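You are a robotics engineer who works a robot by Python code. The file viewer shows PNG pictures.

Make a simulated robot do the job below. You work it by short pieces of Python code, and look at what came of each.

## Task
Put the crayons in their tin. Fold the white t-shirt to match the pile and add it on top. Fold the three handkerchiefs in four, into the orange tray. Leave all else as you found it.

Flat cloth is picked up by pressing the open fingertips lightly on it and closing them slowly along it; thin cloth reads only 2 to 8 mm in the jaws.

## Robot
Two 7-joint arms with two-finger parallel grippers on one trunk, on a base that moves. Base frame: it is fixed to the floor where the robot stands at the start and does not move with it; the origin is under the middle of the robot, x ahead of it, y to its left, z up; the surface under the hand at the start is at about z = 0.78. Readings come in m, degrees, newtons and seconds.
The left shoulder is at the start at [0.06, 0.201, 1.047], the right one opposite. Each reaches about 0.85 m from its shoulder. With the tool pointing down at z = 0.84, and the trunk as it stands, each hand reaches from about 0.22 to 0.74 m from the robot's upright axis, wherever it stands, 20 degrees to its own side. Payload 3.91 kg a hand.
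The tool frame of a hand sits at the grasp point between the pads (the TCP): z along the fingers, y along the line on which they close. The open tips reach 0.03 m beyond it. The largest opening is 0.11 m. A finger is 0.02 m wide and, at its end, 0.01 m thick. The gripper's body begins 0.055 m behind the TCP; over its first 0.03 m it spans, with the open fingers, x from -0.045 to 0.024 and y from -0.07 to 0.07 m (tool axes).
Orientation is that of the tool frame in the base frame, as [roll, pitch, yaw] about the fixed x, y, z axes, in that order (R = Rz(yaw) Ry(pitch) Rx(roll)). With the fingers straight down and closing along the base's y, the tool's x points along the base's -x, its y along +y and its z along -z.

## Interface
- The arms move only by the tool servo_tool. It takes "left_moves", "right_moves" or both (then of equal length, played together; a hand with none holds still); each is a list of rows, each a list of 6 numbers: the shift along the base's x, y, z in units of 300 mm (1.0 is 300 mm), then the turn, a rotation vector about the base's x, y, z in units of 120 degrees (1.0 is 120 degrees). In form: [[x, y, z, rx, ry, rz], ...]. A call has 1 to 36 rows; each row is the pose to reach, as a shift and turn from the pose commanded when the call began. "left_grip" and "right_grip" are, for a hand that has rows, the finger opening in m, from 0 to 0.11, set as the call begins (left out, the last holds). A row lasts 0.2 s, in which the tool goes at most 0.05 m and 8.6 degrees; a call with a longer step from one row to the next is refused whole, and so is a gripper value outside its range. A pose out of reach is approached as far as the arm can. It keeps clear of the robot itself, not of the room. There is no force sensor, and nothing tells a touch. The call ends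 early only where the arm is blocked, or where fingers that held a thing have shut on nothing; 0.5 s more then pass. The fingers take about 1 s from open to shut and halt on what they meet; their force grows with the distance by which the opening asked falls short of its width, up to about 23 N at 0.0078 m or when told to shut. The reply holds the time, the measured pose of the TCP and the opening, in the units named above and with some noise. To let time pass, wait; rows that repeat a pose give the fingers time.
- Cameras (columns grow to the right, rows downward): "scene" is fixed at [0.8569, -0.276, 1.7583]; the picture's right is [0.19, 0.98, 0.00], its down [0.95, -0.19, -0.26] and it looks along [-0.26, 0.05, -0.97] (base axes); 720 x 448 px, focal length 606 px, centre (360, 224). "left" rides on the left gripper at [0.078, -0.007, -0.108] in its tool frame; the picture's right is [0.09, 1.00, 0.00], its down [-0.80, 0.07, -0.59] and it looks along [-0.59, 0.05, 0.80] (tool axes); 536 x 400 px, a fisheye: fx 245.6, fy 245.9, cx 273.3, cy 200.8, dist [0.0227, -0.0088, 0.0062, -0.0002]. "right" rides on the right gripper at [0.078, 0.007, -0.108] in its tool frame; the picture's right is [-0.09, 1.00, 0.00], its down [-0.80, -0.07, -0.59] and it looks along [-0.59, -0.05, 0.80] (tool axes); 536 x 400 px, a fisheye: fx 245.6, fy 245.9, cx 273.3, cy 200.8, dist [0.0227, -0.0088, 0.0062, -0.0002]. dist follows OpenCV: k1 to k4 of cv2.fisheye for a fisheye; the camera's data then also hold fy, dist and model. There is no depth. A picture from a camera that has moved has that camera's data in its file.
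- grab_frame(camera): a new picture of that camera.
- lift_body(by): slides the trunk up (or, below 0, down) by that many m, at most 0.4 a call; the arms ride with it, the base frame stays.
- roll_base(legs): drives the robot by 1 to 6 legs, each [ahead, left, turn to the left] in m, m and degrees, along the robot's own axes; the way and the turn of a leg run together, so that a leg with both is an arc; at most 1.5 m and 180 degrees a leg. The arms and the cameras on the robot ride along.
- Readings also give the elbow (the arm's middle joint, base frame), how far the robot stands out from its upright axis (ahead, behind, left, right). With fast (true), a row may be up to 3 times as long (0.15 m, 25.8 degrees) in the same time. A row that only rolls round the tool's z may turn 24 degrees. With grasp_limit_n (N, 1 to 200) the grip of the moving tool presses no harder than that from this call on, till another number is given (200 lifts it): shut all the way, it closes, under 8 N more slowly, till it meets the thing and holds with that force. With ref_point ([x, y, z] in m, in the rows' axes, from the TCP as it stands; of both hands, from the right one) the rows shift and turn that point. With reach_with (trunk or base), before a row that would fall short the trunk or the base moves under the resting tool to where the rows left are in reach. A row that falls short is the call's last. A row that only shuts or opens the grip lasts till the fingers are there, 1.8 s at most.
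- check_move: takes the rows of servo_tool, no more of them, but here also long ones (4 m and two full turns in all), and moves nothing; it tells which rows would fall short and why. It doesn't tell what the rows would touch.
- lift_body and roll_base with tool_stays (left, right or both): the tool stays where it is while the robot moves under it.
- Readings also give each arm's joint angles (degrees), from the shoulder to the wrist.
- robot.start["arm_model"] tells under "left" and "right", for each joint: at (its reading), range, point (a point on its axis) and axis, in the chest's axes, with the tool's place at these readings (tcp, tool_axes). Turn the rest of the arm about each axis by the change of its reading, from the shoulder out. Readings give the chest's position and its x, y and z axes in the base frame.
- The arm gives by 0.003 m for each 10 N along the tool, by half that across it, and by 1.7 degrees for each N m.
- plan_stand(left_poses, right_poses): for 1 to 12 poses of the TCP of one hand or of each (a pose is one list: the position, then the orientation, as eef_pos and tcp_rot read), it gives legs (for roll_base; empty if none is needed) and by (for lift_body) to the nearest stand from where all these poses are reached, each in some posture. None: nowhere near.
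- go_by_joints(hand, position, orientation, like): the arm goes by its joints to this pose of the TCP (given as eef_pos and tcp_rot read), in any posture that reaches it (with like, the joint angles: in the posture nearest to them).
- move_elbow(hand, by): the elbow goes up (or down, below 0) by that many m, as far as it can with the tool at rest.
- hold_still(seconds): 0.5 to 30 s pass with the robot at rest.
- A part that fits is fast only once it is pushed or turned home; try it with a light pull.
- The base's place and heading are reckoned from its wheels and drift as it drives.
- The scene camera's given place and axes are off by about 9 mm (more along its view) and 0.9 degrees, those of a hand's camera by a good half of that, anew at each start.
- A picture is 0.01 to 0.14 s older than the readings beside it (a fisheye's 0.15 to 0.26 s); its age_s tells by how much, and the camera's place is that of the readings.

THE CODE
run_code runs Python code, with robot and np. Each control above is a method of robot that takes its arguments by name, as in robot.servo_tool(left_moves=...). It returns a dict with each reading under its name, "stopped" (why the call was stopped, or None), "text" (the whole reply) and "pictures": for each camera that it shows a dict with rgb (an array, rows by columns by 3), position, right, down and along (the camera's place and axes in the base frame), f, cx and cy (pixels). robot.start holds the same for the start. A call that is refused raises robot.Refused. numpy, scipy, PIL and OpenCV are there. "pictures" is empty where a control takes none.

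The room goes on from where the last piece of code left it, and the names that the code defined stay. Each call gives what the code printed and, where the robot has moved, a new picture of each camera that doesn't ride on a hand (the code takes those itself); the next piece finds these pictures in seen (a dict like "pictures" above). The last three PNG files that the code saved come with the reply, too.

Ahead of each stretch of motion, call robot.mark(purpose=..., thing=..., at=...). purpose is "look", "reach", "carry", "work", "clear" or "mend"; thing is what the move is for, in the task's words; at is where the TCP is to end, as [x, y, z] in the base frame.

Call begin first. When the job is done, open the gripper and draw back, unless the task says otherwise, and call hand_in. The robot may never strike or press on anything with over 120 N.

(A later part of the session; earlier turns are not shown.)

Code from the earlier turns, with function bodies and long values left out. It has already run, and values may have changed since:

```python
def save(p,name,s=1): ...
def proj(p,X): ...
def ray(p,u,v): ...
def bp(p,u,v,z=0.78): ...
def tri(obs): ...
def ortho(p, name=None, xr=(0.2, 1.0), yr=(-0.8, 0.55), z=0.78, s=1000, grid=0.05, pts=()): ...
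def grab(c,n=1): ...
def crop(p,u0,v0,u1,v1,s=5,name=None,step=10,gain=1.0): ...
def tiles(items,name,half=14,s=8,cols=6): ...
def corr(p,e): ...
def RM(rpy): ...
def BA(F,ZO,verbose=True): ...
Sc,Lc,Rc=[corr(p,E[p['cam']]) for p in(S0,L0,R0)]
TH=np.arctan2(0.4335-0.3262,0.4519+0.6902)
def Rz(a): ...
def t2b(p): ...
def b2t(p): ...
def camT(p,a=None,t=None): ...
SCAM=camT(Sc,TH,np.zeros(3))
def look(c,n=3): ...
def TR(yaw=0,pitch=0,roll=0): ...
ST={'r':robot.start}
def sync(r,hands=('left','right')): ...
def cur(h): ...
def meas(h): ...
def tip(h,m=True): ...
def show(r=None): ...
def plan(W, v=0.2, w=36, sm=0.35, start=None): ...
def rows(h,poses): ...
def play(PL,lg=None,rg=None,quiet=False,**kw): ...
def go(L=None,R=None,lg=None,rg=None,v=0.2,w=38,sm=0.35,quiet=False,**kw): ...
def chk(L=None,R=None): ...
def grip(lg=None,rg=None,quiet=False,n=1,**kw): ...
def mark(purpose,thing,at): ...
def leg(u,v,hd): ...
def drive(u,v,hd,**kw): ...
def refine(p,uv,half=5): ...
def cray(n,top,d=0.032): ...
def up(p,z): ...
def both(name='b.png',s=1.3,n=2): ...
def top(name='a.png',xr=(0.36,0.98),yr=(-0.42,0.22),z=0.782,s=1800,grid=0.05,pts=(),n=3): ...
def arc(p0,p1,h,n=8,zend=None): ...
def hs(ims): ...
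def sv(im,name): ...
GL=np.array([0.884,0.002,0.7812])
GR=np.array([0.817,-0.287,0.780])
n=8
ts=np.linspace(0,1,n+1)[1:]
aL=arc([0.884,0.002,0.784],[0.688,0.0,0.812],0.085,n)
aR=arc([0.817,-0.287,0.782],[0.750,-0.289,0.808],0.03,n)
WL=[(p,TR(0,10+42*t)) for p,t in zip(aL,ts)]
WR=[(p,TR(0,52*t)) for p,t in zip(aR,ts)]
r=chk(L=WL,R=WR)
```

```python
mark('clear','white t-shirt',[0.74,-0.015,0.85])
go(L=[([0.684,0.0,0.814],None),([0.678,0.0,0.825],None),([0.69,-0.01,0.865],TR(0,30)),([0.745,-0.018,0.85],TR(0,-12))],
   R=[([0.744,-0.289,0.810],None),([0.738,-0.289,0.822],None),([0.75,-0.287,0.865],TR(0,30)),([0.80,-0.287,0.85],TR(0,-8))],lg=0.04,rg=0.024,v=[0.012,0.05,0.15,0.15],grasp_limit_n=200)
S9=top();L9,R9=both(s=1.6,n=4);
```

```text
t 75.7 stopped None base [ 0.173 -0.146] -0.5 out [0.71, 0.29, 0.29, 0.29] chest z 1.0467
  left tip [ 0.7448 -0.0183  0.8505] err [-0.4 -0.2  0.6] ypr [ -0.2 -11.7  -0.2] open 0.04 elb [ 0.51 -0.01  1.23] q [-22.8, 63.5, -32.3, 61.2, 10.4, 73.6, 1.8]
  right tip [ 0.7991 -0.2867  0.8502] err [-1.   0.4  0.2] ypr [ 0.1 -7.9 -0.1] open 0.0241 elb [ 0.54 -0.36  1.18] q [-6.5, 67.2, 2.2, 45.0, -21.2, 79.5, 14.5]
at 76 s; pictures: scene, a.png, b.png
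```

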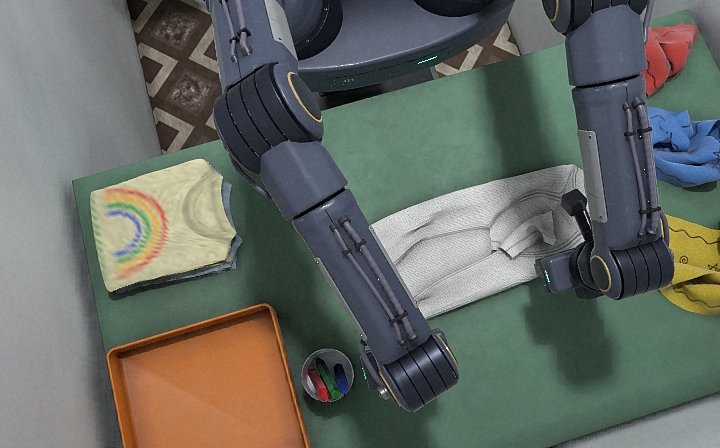

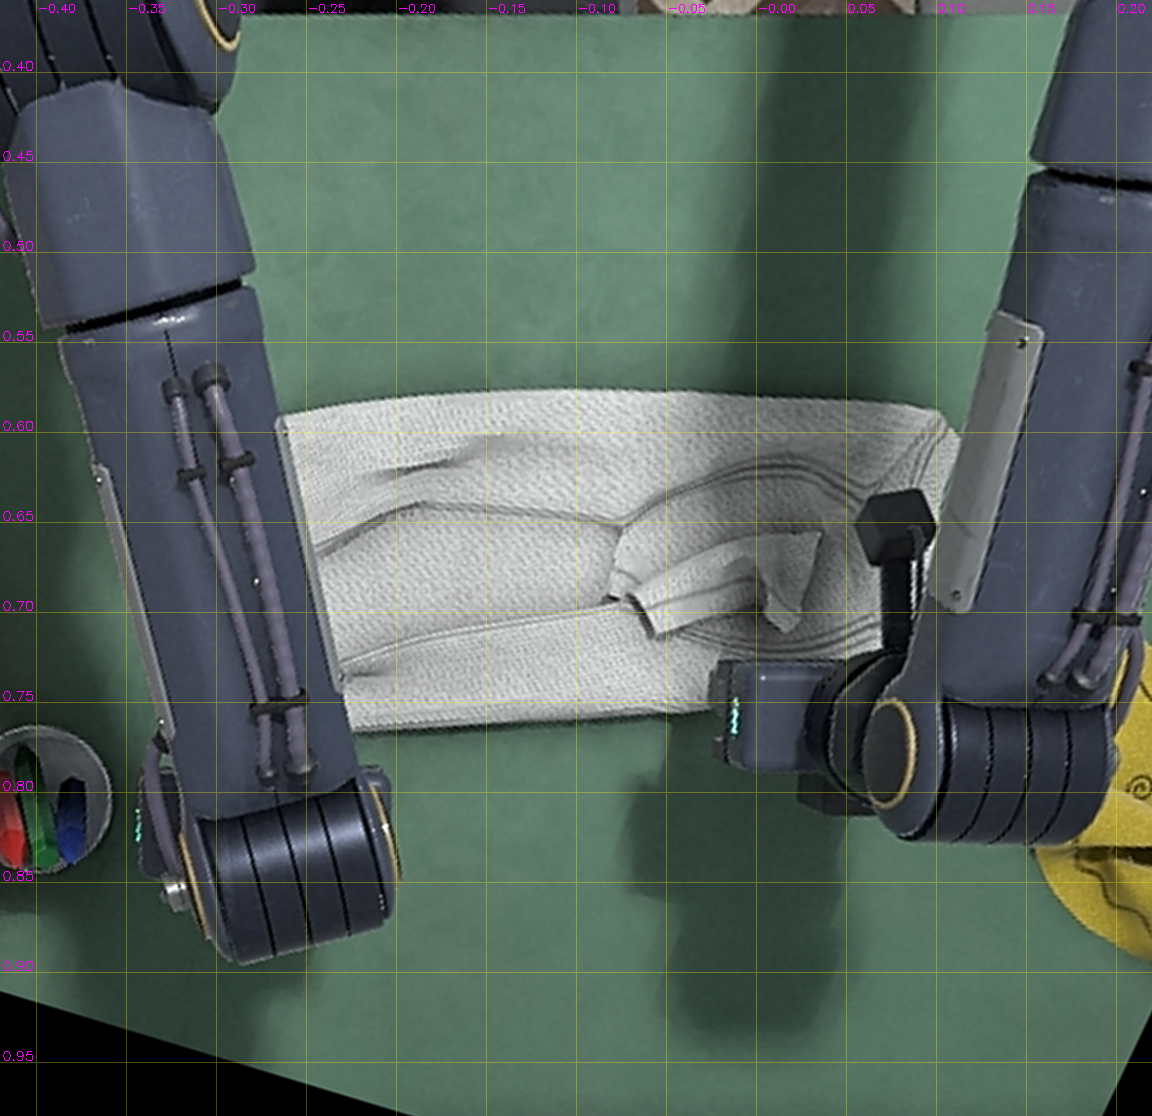

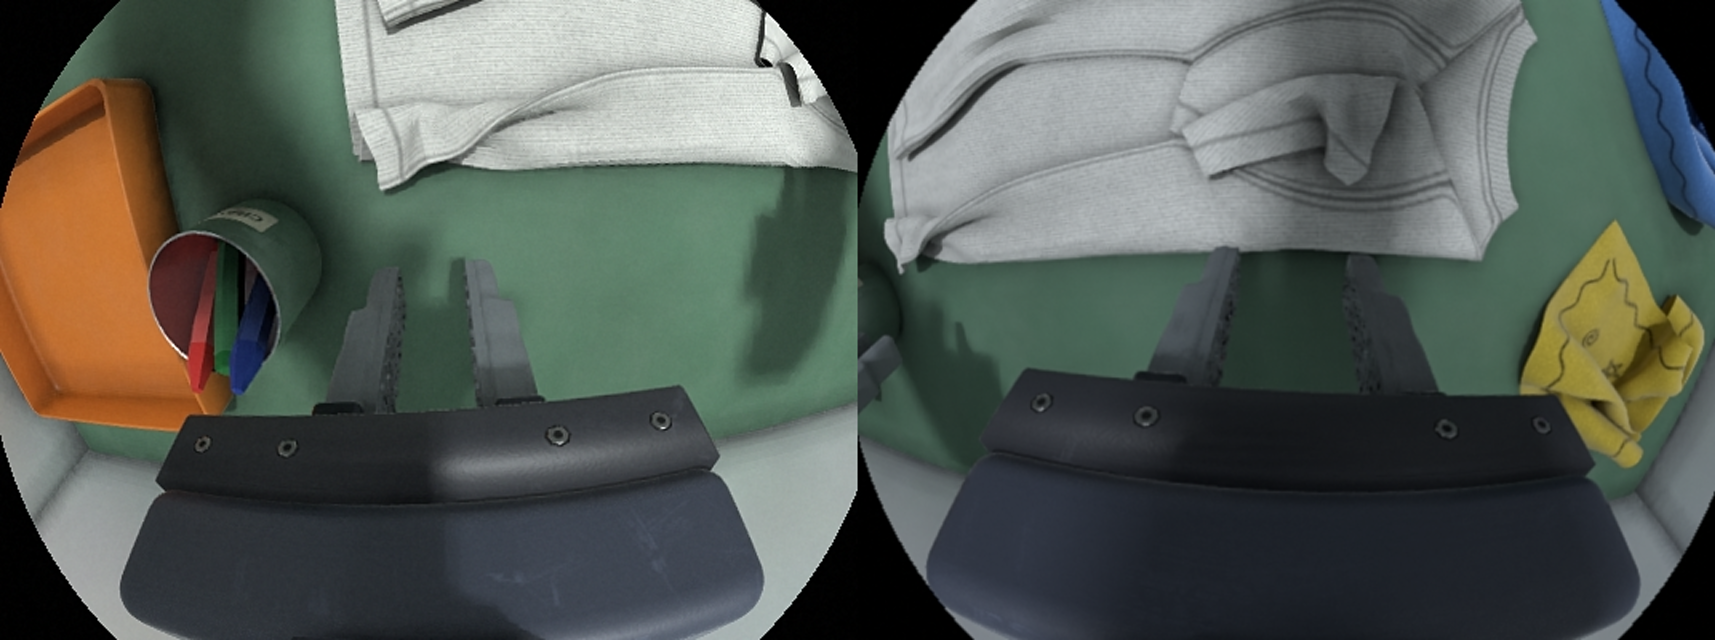

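```python
def LP(x,y,s=1.6): return (L9,x/s-536,y/s)
def RP(x,y,s=1.6): return (R9,x/s,y/s)
def SO(c,r,z=0.782,xr=0.36,yr=-0.42,s=1800):
    uv=proj(SCAM,[xr+r/s,yr+c/s,z]);return (SCAM,uv[0],uv[1])
for k,o in {'so':[LP(1349,185),SO(785,633)],'si':[LP(1213,178),SO(656,637)],'turn':[LP(1398,78),SO(822,533)],'hemc':[RP(382,191),LP(900,273)],'hemturn':[RP(357,113),LP(886,224)],'shoulder':[LP(1452,183),SO(880,625)],'farfold':[LP(1478,260),SO(930,697)]}.items():
    X,e=tri(o);print(k,np.round(X,4),np.round(e,4))
```

```text
so [0.714  0.0087 0.8016] [0.0001 0.0001]
si [ 0.7152 -0.0598  0.7955] [0.0003 0.0003]
turn [0.6607 0.0244 0.8141] [0.0011 0.0011]
hemc [ 0.769  -0.3113  0.8012] [0.0003 0.0003]
hemturn [ 0.7298 -0.3184  0.8013] [0.0007 0.0007]
shoulder [0.7065 0.0724 0.7767] [0.0011 0.0011]
farfold [0.748  0.0927 0.7904] [0.0001 0.0001]
at 76 s; pictures: none, as the robot has not moved
```

```python
mark('work','white t-shirt',[0.585,-0.016,0.795])
go(L=[([0.742,-0.018,0.81],TR(0,-15)),([0.733,-0.018,0.7945],None),([0.70,-0.018,0.7935],None),([0.655,-0.017,0.7935],TR(0,-5)),([0.585,-0.014,0.795],TR(0,10)),([0.575,-0.01,0.86],TR(0,0))],
   R=[([0.798,-0.292,0.81],TR(0,-10)),([0.79,-0.292,0.7945],None),([0.76,-0.292,0.7945],None),([0.73,-0.292,0.791],TR(0,-3)),([0.688,-0.292,0.790],TR(0,8)),([0.67,-0.292,0.86],TR(0,0))],lg=0.045,rg=0.022,v=[0.15,0.08,0.06,0.06,0.07,0.15],sm=0.25)
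S9=top();L9,R9=both(s=1.6,n=4);
```

```text
t 80.4 stopped None base [ 0.173 -0.146] -0.5 out [0.55, 0.29, 0.3, 0.32] chest z 1.0463
  left tip [ 0.5743 -0.0103  0.8603] err [-0.9 -0.2  0.3] ypr [-0.2  0.3 -0.2] open 0.0449 elb [ 0.38 -0.    1.35] q [-45.9, 39.0, -42.6, 116.1, 9.4, 36.5, 2.2]
  right tip [ 0.6699 -0.2929  0.8593] err [-0.2 -0.9 -0.7] ypr [0.  0.2 0.1] open 0.0209 elb [ 0.45 -0.4   1.3 ] q [-9.8, 41.8, -0.4, 94.6, -26.0, 49.7, 26.9]
at 80 s; pictures: scene, a.png, b.png
```

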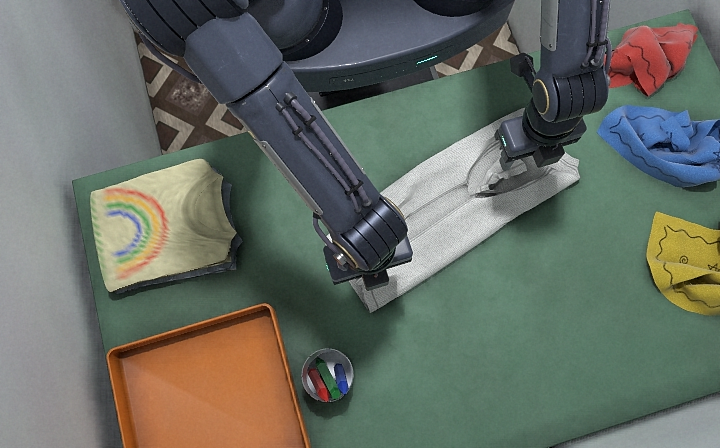

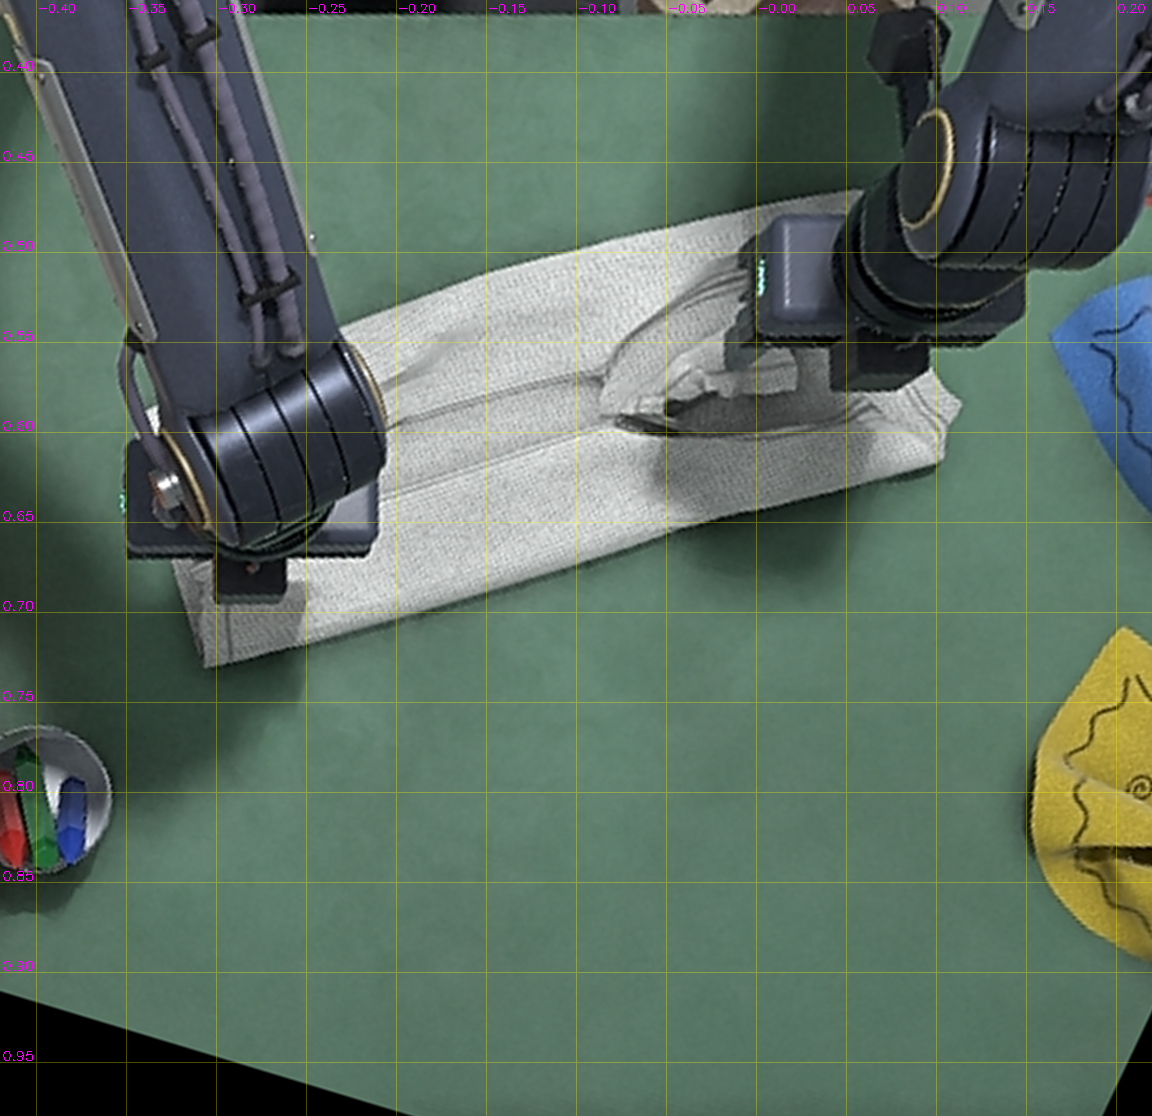

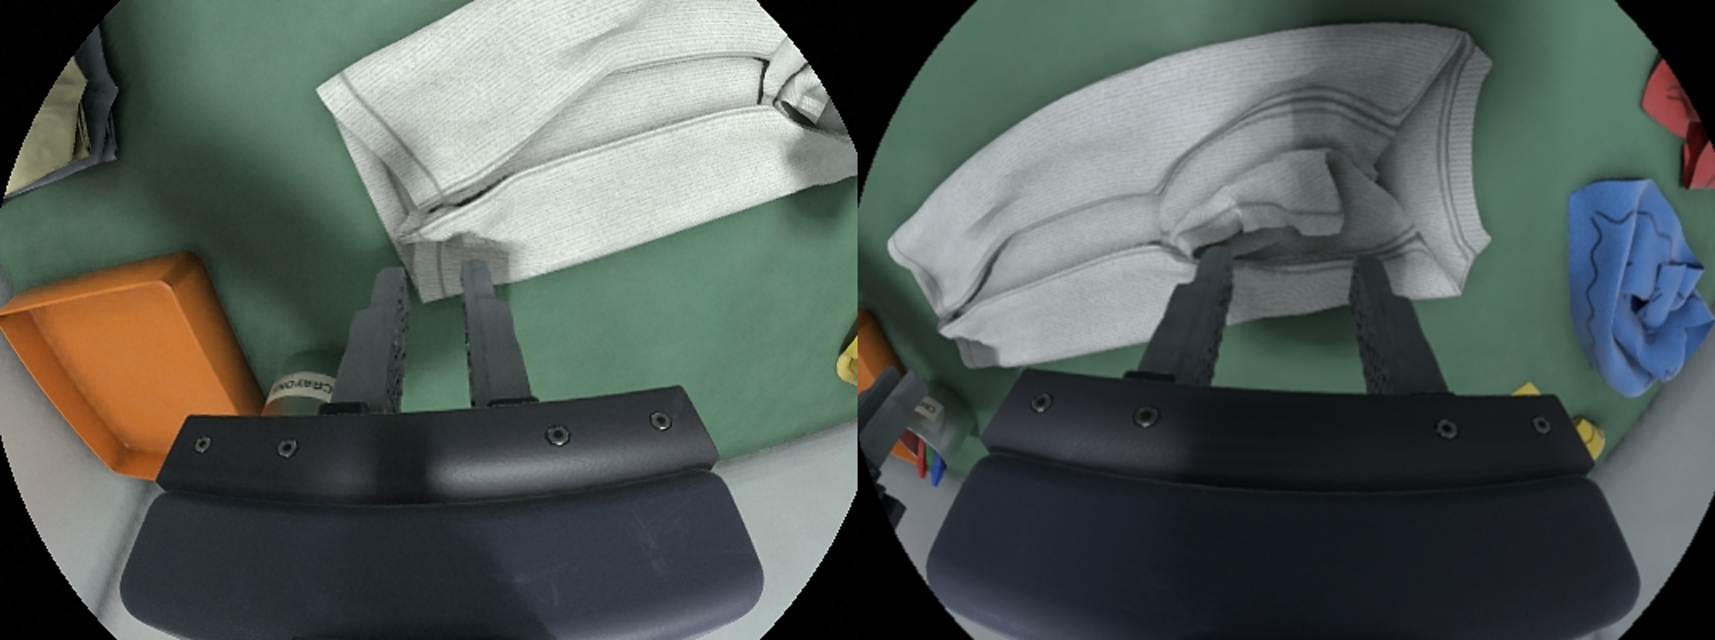

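```python
L9,R9,S9=look('left',8),look('right',8),look('scene',8)
sv(crop(L9,170,5,410,205,5),'a.png')
sv(hs([crop(S9,455,110,595,225,6),crop(R9,440,10,536,110,6)]),'b.png')
a=ortho(L9,None,xr=(0.42,0.76),yr=(-0.38,0.16),z=0.786,s=2000,grid=0.02);b=ortho(R9,None,xr=(0.42,0.76),yr=(-0.38,0.16),z=0.786,s=2000,grid=0.02)
sv(np.vstack([a,b]),'c.png')
```

```text
at 80 s; pictures: a.png, b.png, c.png
```

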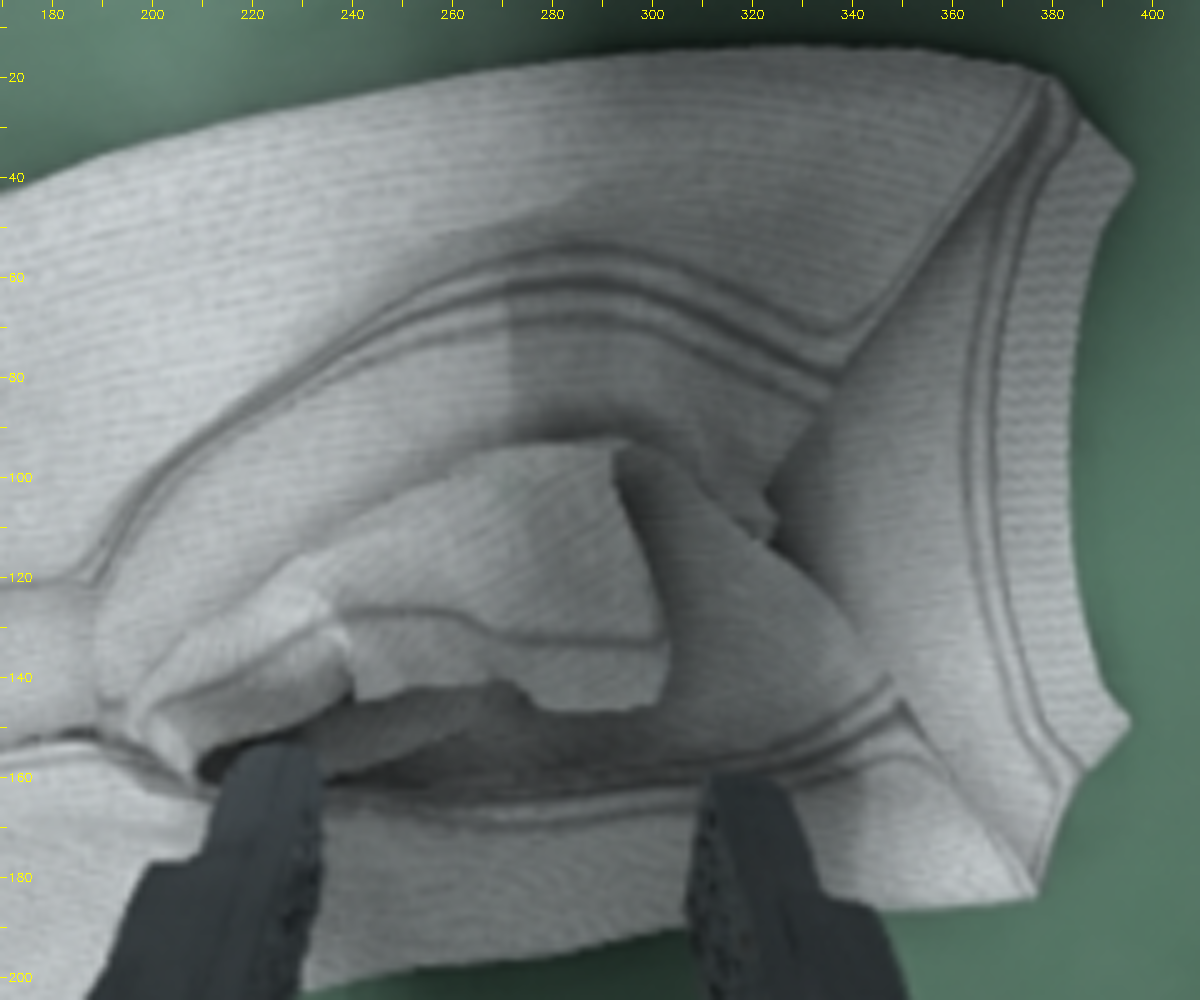

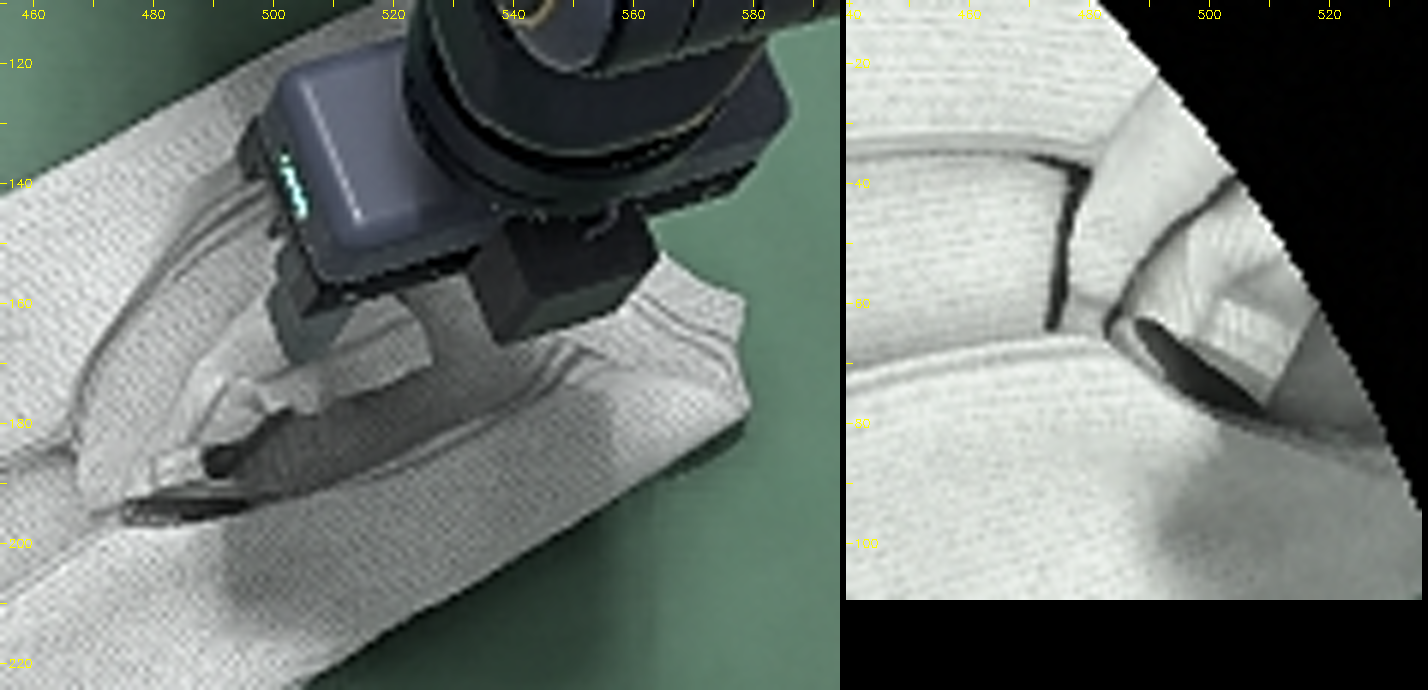

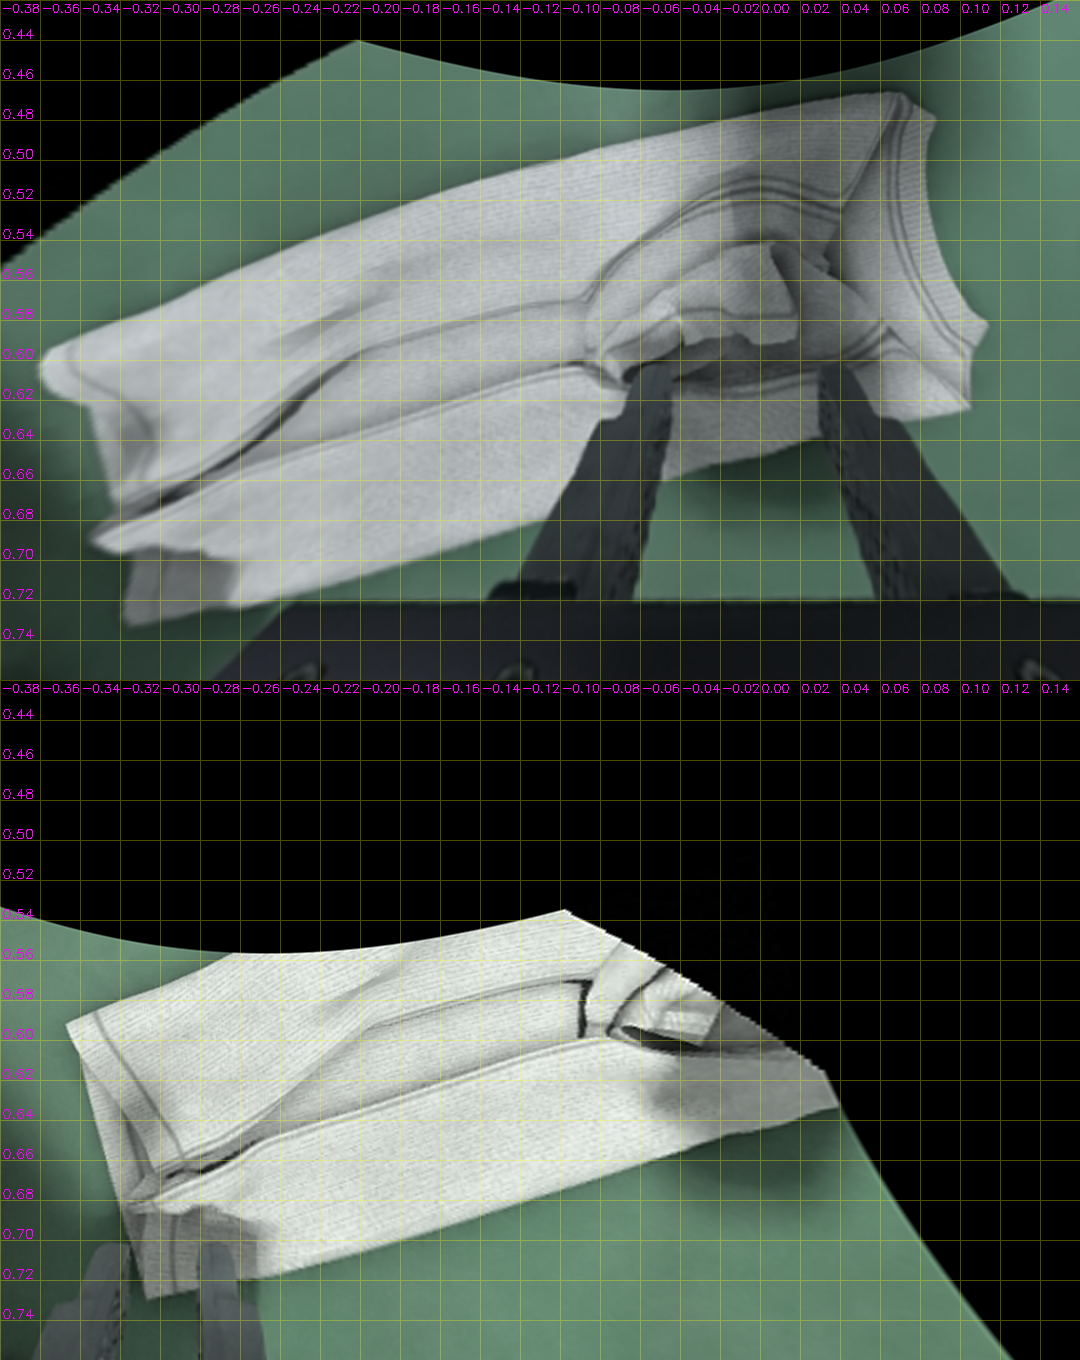

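```python
for k,o in {'so':[(L9,302,146),(S9,526.5,170)],'mid':[(L9,241,144),(S9,497,178)],'mid2':[(L9,277,146),(S9,506,178.5)],'si':[(L9,209,158),(S9,488.5,186),(R9,511,77)],'turn':[(L9,293,94),(S9,520,158)],'apn':[(L9,187,121),(S9,466,183),(R9,480,38)],'shf':[(L9,350,146),(S9,551,167)],'ffold':[(L9,377,184),(S9,579.5,178)],'nf':[(L9,395.5,149),(S9,578.5,159)]}.items():
    X,e=tri(o);print(k,np.round(X,4),np.round(e,4))
Rt=camT(Rc,TH,np.zeros(3))
for u,v in [(127,0),(160,152),(500,5),(520,52)]: print('floor',bp(SCAM,u,v,0))
for u,v in [(132,0),(163,112),(417,5),(420,72)]: print('floorR',bp(Rt,u,v,0))
```

```text
so [0.582  0.0149 0.803 ] [0.0013 0.0013]
mid [ 0.5822 -0.0373  0.8049] [0.0022 0.0022]
mid2 [ 0.5855 -0.0121  0.7908] [0.0085 0.0085]
si [ 0.5956 -0.0613  0.8143] [0.002  0.0031 0.0047]
turn [0.5478 0.0129 0.7781] [0.0079 0.0079]
apn [ 0.5701 -0.087   0.7882] [0.0004 0.0001 0.0005]
shf [0.5844 0.0632 0.7865] [0.0013 0.0013]
ffold [0.6185 0.0986 0.7952] [0.0015 0.0015]
nf [0.5831 0.1152 0.7821] [0.0008 0.0008]
floor [-0.57008268 -0.73733266  0.        ]
floor [-0.00988382 -0.74565362  0.        ]
floor [-0.1937      0.44293251  0.        ]
floor [-0.01134115  0.44495566  0.        ]
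floorR [-0.05500577 -0.72850939  0.        ]
floorR [ 0.48840728 -0.74444848  0.        ]
floorR [0.18509788 0.44092147 0.        ]
floorR [0.49235432 0.44052618 0.        ]
at 80 s; pictures: none, as the robot has not moved
```

```python
sync(ST['r'])
PIN=np.array([0.657,-0.19,0.782])
WL=[([0.603,-0.007,0.83],TR(18,-20)),([0.603,-0.007,0.797],TR(18,-25))];WR=[(up(PIN,0.82),TR(15)),(PIN,None)]
WL2=[([0.582,-0.0135,0.7945],None),([0.566,-0.019,0.803],TR(18,-20)),([0.548,-0.025,0.811],TR(18,-12)),([0.52,-0.034,0.804],TR(18,0)),([0.485,-0.043,0.801],TR(18,0)),([0.48,-0.02,0.87],TR(10,0))]
r=chk(L=WL+WL2,R=WR+[(None,None)]*6)
if 'every row is in reach' in r['text']:
    mark('mend','white t-shirt',[0.485,-0.043,0.801])
    go(L=WL,R=WR,lg=0.035,rg=0.07,v=[0.18,0.08])
    go(L=WL2,v=[0.06,0.05,0.05,0.06,0.07,0.15],sm=0.2)
    S9=top();L9,R9=both(s=1.6,n=4);
```

```text
12 every row is in reach
t 82.4 stopped None base [ 0.173 -0.146] -0.5 out [0.58, 0.29, 0.29, 0.29] chest z 1.0465
  left tip [ 0.6039 -0.0069  0.7969] err [ 0.9  0.  -0.1] ypr [ 18.2 -25.    0.2] open 0.0351 elb [ 0.5  -0.    1.25] q [-24.7, 59.1, -35.4, 89.3, 20.3, 64.3, 7.7]
  right tip [ 0.657  -0.1893  0.7842] err [0.1 0.8 2.2] ypr [15.2 -0.1 -0.2] open 0.0699 elb [ 0.5  -0.33  1.25] q [-18.2, 56.8, 1.0, 91.7, -30.4, 42.5, 27.8]
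t 86.0 stopped None base [ 0.173 -0.146] -0.5 out [0.54, 0.29, 0.3, 0.29] chest z 1.0464
  left tip [ 0.4808 -0.0199  0.87  ] err [0.7 0.  0. ] ypr [10.1  0.1  0.1] open 0.0351 elb [ 0.31 -0.01  1.37] q [-64.9, 33.1, -53.2, 132.9, 12.1, 31.9, 15.4]
  right tip [ 0.6569 -0.1893  0.7842] err [-0.   0.8  2.2] ypr [15.2 -0.2 -0.2] open 0.0699 elb [ 0.5  -0.33  1.25] q [-18.2, 56.9, 1.1, 91.6, -30.4, 42.6, 27.7]
at 86 s; pictures: scene, a.png, b.png
```

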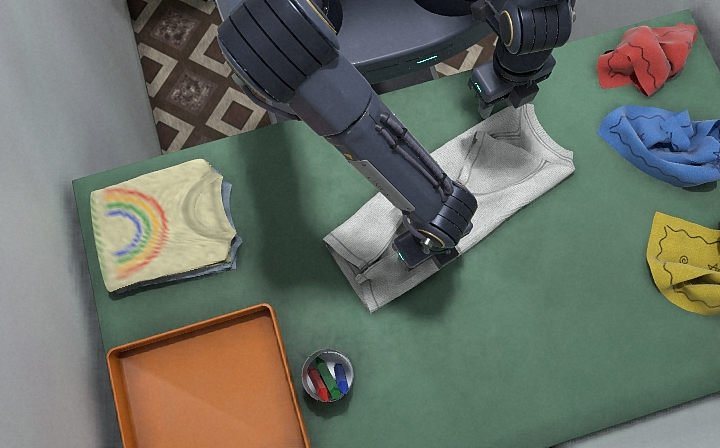

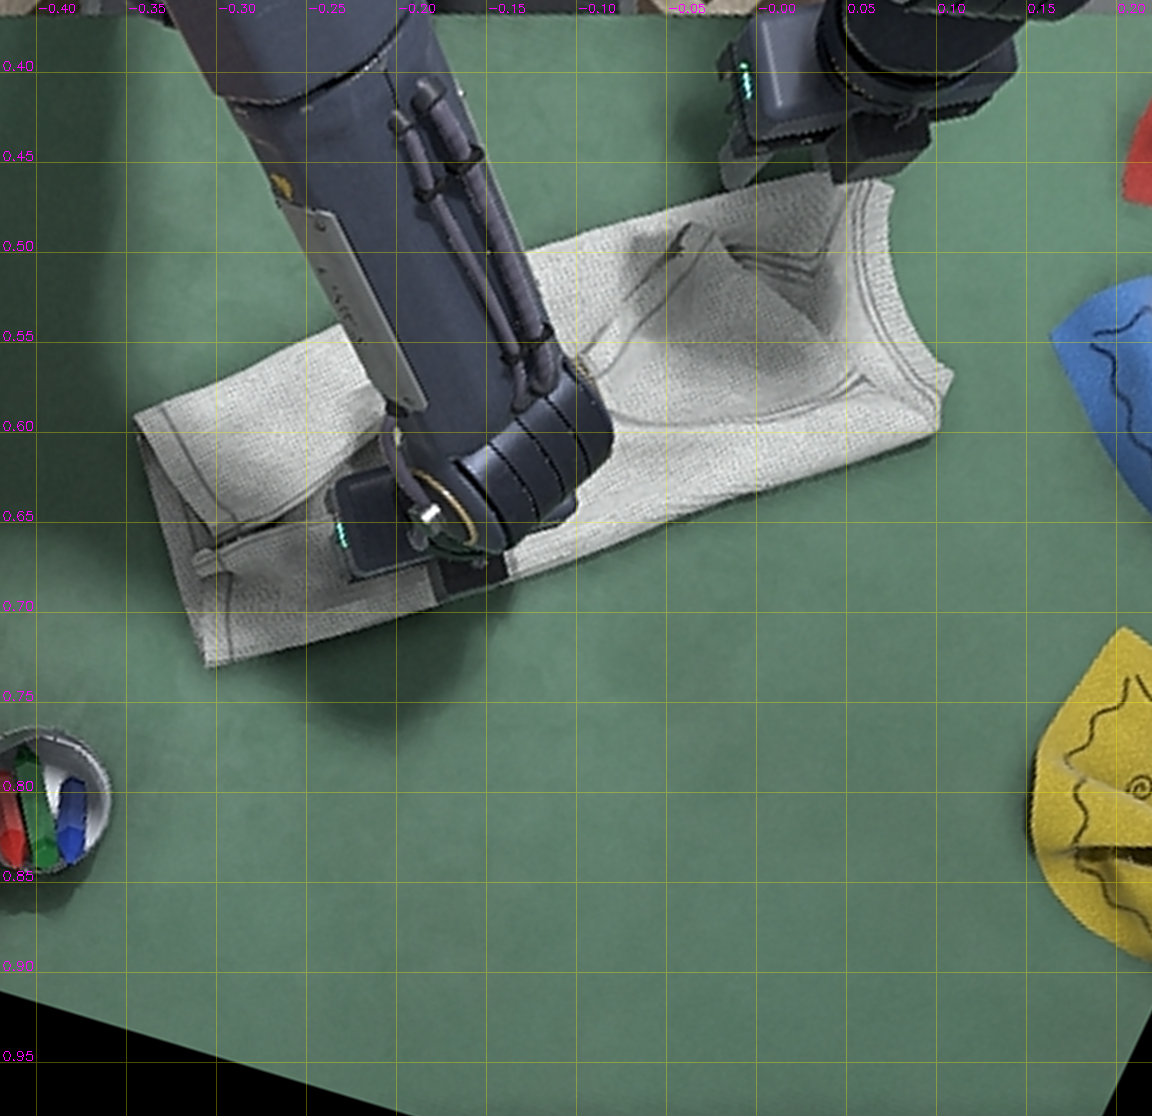

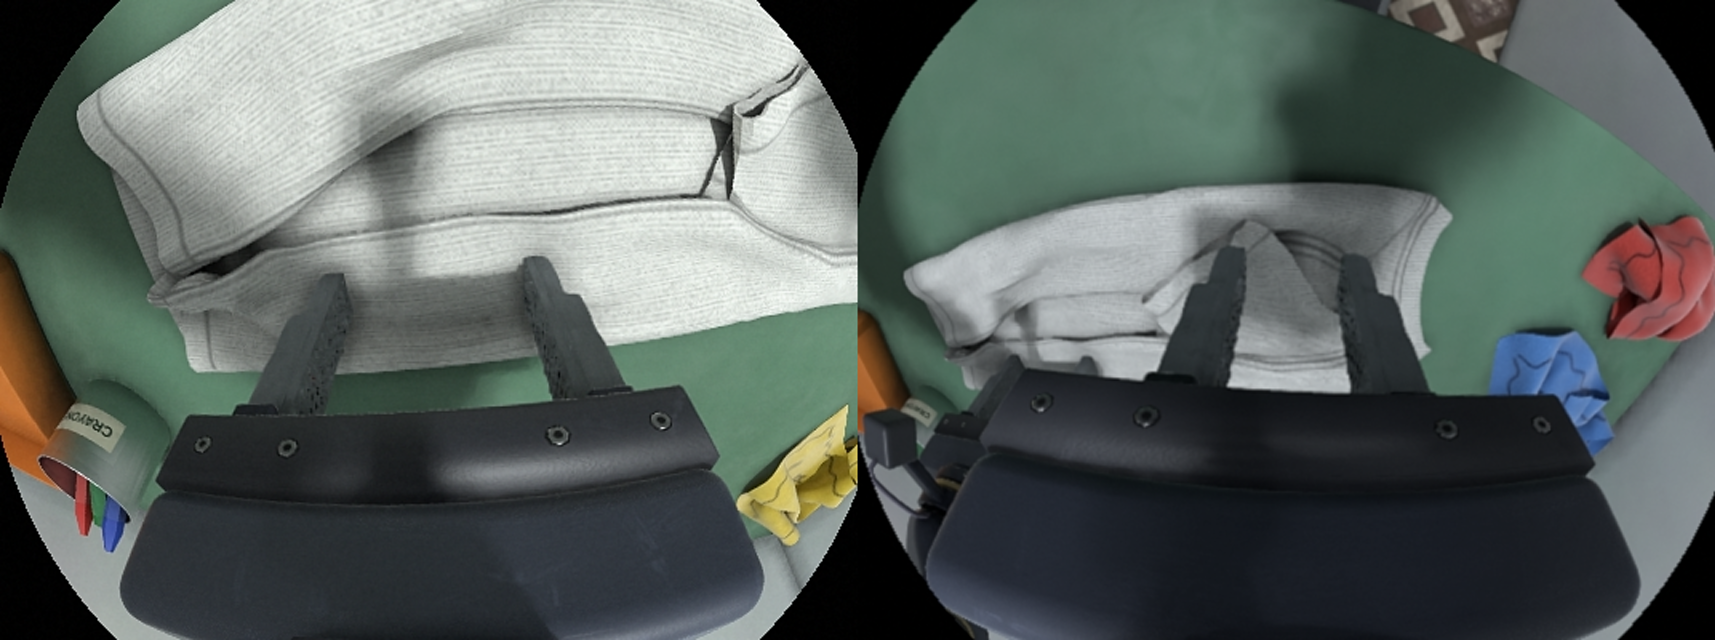

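```python
ax=np.array([0.30,-0.954,0]);ac=np.array([0.954,0.30,0])
HC=np.array([0.661,-0.3255,0]);GH=HC-ax*0.027;GH[2]=0.7895
YW=-73
END=np.array([0.5214,0.078,0])+ax*0.075;END[2]=0.838
n=8;ts=np.linspace(0,1,n+1)[1:]
aR=arc(GH,END,0.13,n)
WR0=[([0.657,-0.19,0.82],None),([0.66,-0.27,0.86],TR(-40,-25)),(up(GH,0.83),TR(YW,-50)),(up(GH,0.808),None)]
WL0=[([0.5,0.02,0.9],None),([0.6,0.16,0.96],TR(0)),([0.68,0.25,0.97],TR(0)),(None,None)]
WR1=[(p,TR(YW,-50+95*t)) for p,t in zip(aR,ts)]
r=chk(L=WL0+[(None,None)]*9,R=WR0+[(GH,None)]+WR1);print(GH,END)
```

```text
29 every row is in reach
[ 0.6529   -0.299742  0.7895  ] [0.5439  0.00645 0.838  ]
at 86 s; pictures: scene
```

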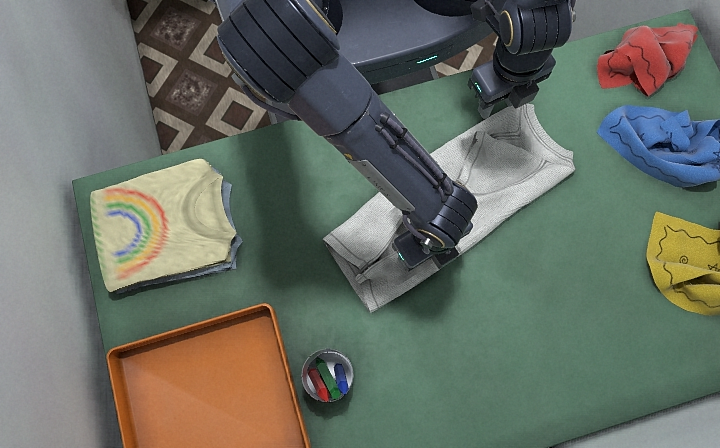

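```python
mark('reach','white t-shirt',GH)
go(L=WL0,R=WR0,rg=0.046,v=[0.2,0.22,0.2,0.1],w=40)
top();L9,R9=both(s=1.6,n=4);
```

```text
t 90.5 stopped None base [ 0.173 -0.146] -0.5 out [0.59, 0.29, 0.46, 0.42] chest z 1.0461
  left tip [0.6807 0.2502 0.9697] err [ 0.8  0.  -0.3] ypr [ 0.3 -0.2  0.3] open 0.0351 elb [0.43 0.1  1.32] q [-14.1, 36.0, -50.7, 76.7, 9.9, 68.6, -30.2]
  right tip [ 0.6525 -0.2986  0.8089] err [-0.2  1.1  0.8] ypr [-72.8 -50.1  -0.2] open 0.0461 elb [ 0.5  -0.5   1.19] q [19.3, 56.2, 4.5, 80.8, 20.4, 66.7, 46.7]
at 91 s; pictures: scene, a.png, b.png
```

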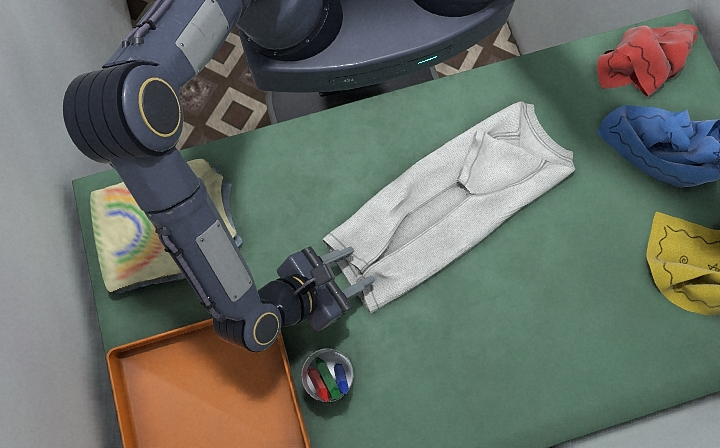

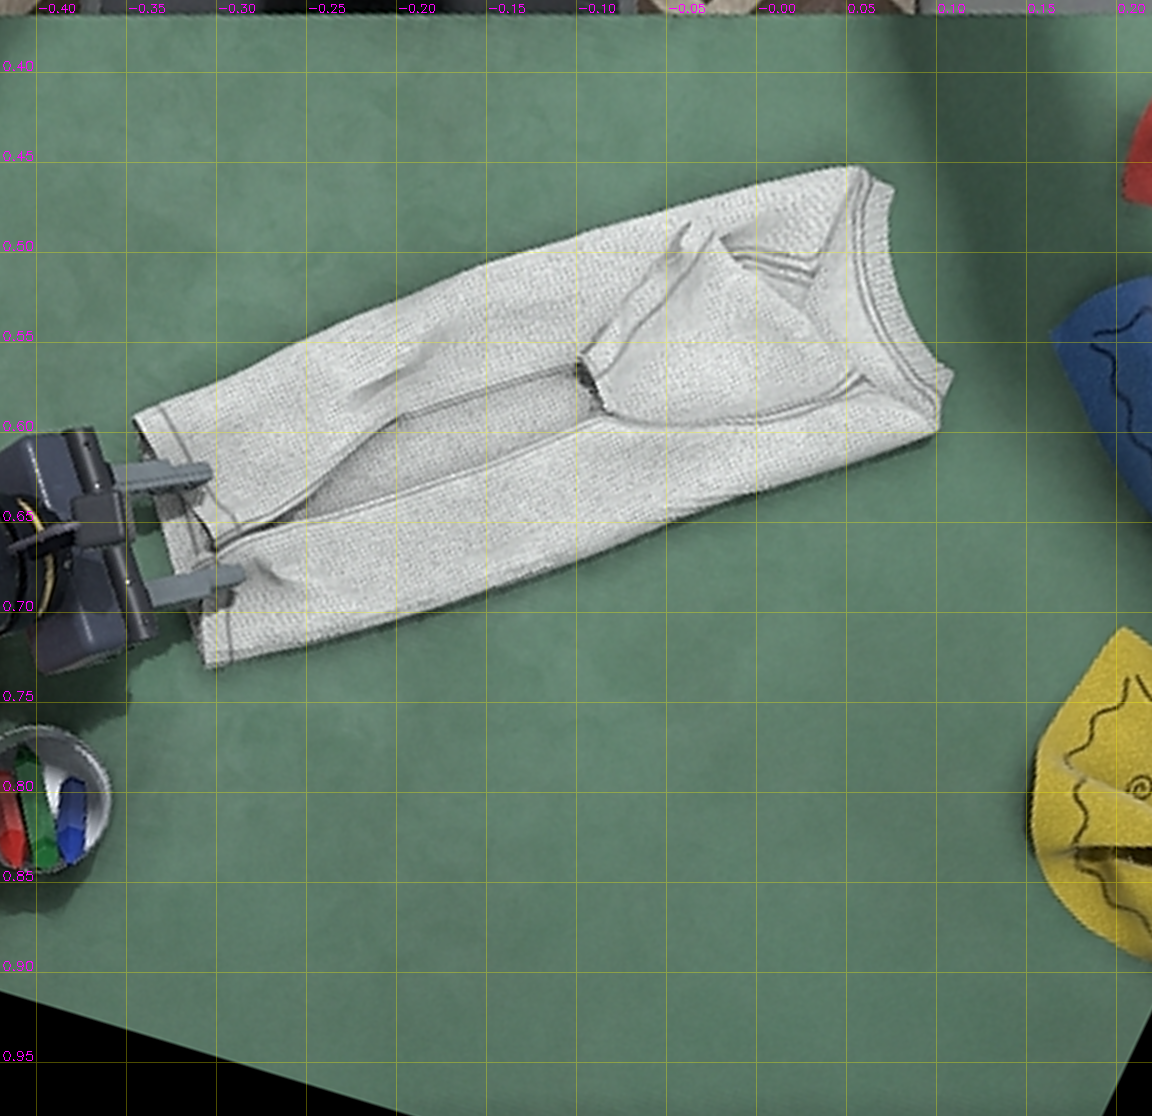

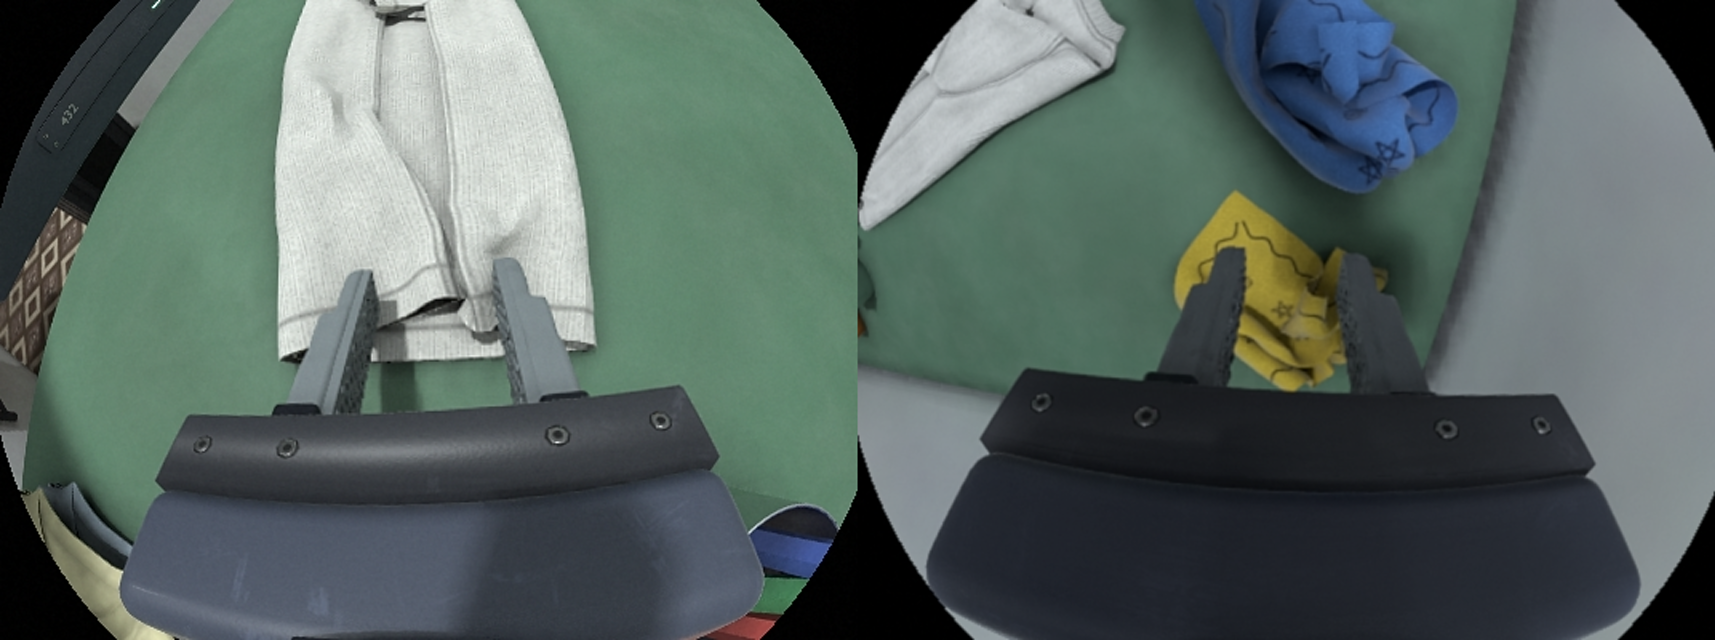

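```python
sync(ST['r'])
GH=GH+ax*0.003+ac*0.002;GH[2]=0.789
go(R=[(GH,TR(YW,-50))],v=0.05)
e=(meas('right')[0]-cur('right')[0])[2]
if e<0.0012:
    GH[2]-=0.0018-e;go(R=[(GH,None)],v=0.05)
grip(rg=0.0,grasp_limit_n=7.5)
top();L9,R9=both(s=1.6,n=3);
```

```text
t 91.7 stopped None base [ 0.173 -0.146] -0.5 out [0.6, 0.29, 0.46, 0.42] chest z 1.0463
  left tip [0.6803 0.2504 0.9698] err [-0.5  0.2  0.1] ypr [ 0.3 -0.2  0.3] open 0.0351 elb [0.43 0.1  1.32] q [-14.0, 36.1, -50.7, 76.7, 9.9, 68.6, -30.2]
  right tip [ 0.6559 -0.3009  0.792 ] err [0.2 0.9 2.7] ypr [-73.  -50.6   0. ] open 0.0458 elb [ 0.5  -0.51  1.18] q [20.2, 59.0, 4.4, 78.8, 20.6, 66.5, 45.5]
t 96.3 stopped None base [ 0.173 -0.146] -0.5 out [0.6, 0.29, 0.46, 0.42] chest z 1.0461
  left tip [0.6806 0.2502 0.9698] err [-0.1  0.   0.1] ypr [ 0.3 -0.2  0.3] open 0.0351 elb [0.43 0.1  1.32] q [-14.0, 36.1, -50.7, 76.7, 9.9, 68.6, -30.2]
  right tip [ 0.6563 -0.3021  0.7918] err [ 0.5 -0.3  2.7] ypr [-73.1 -50.3   0.2] open 0.0064 elb [ 0.5  -0.5   1.18] q [20.3, 58.7, 4.4, 79.1, 20.7, 66.1, 45.5]
at 96 s; pictures: scene, a.png, b.png
```

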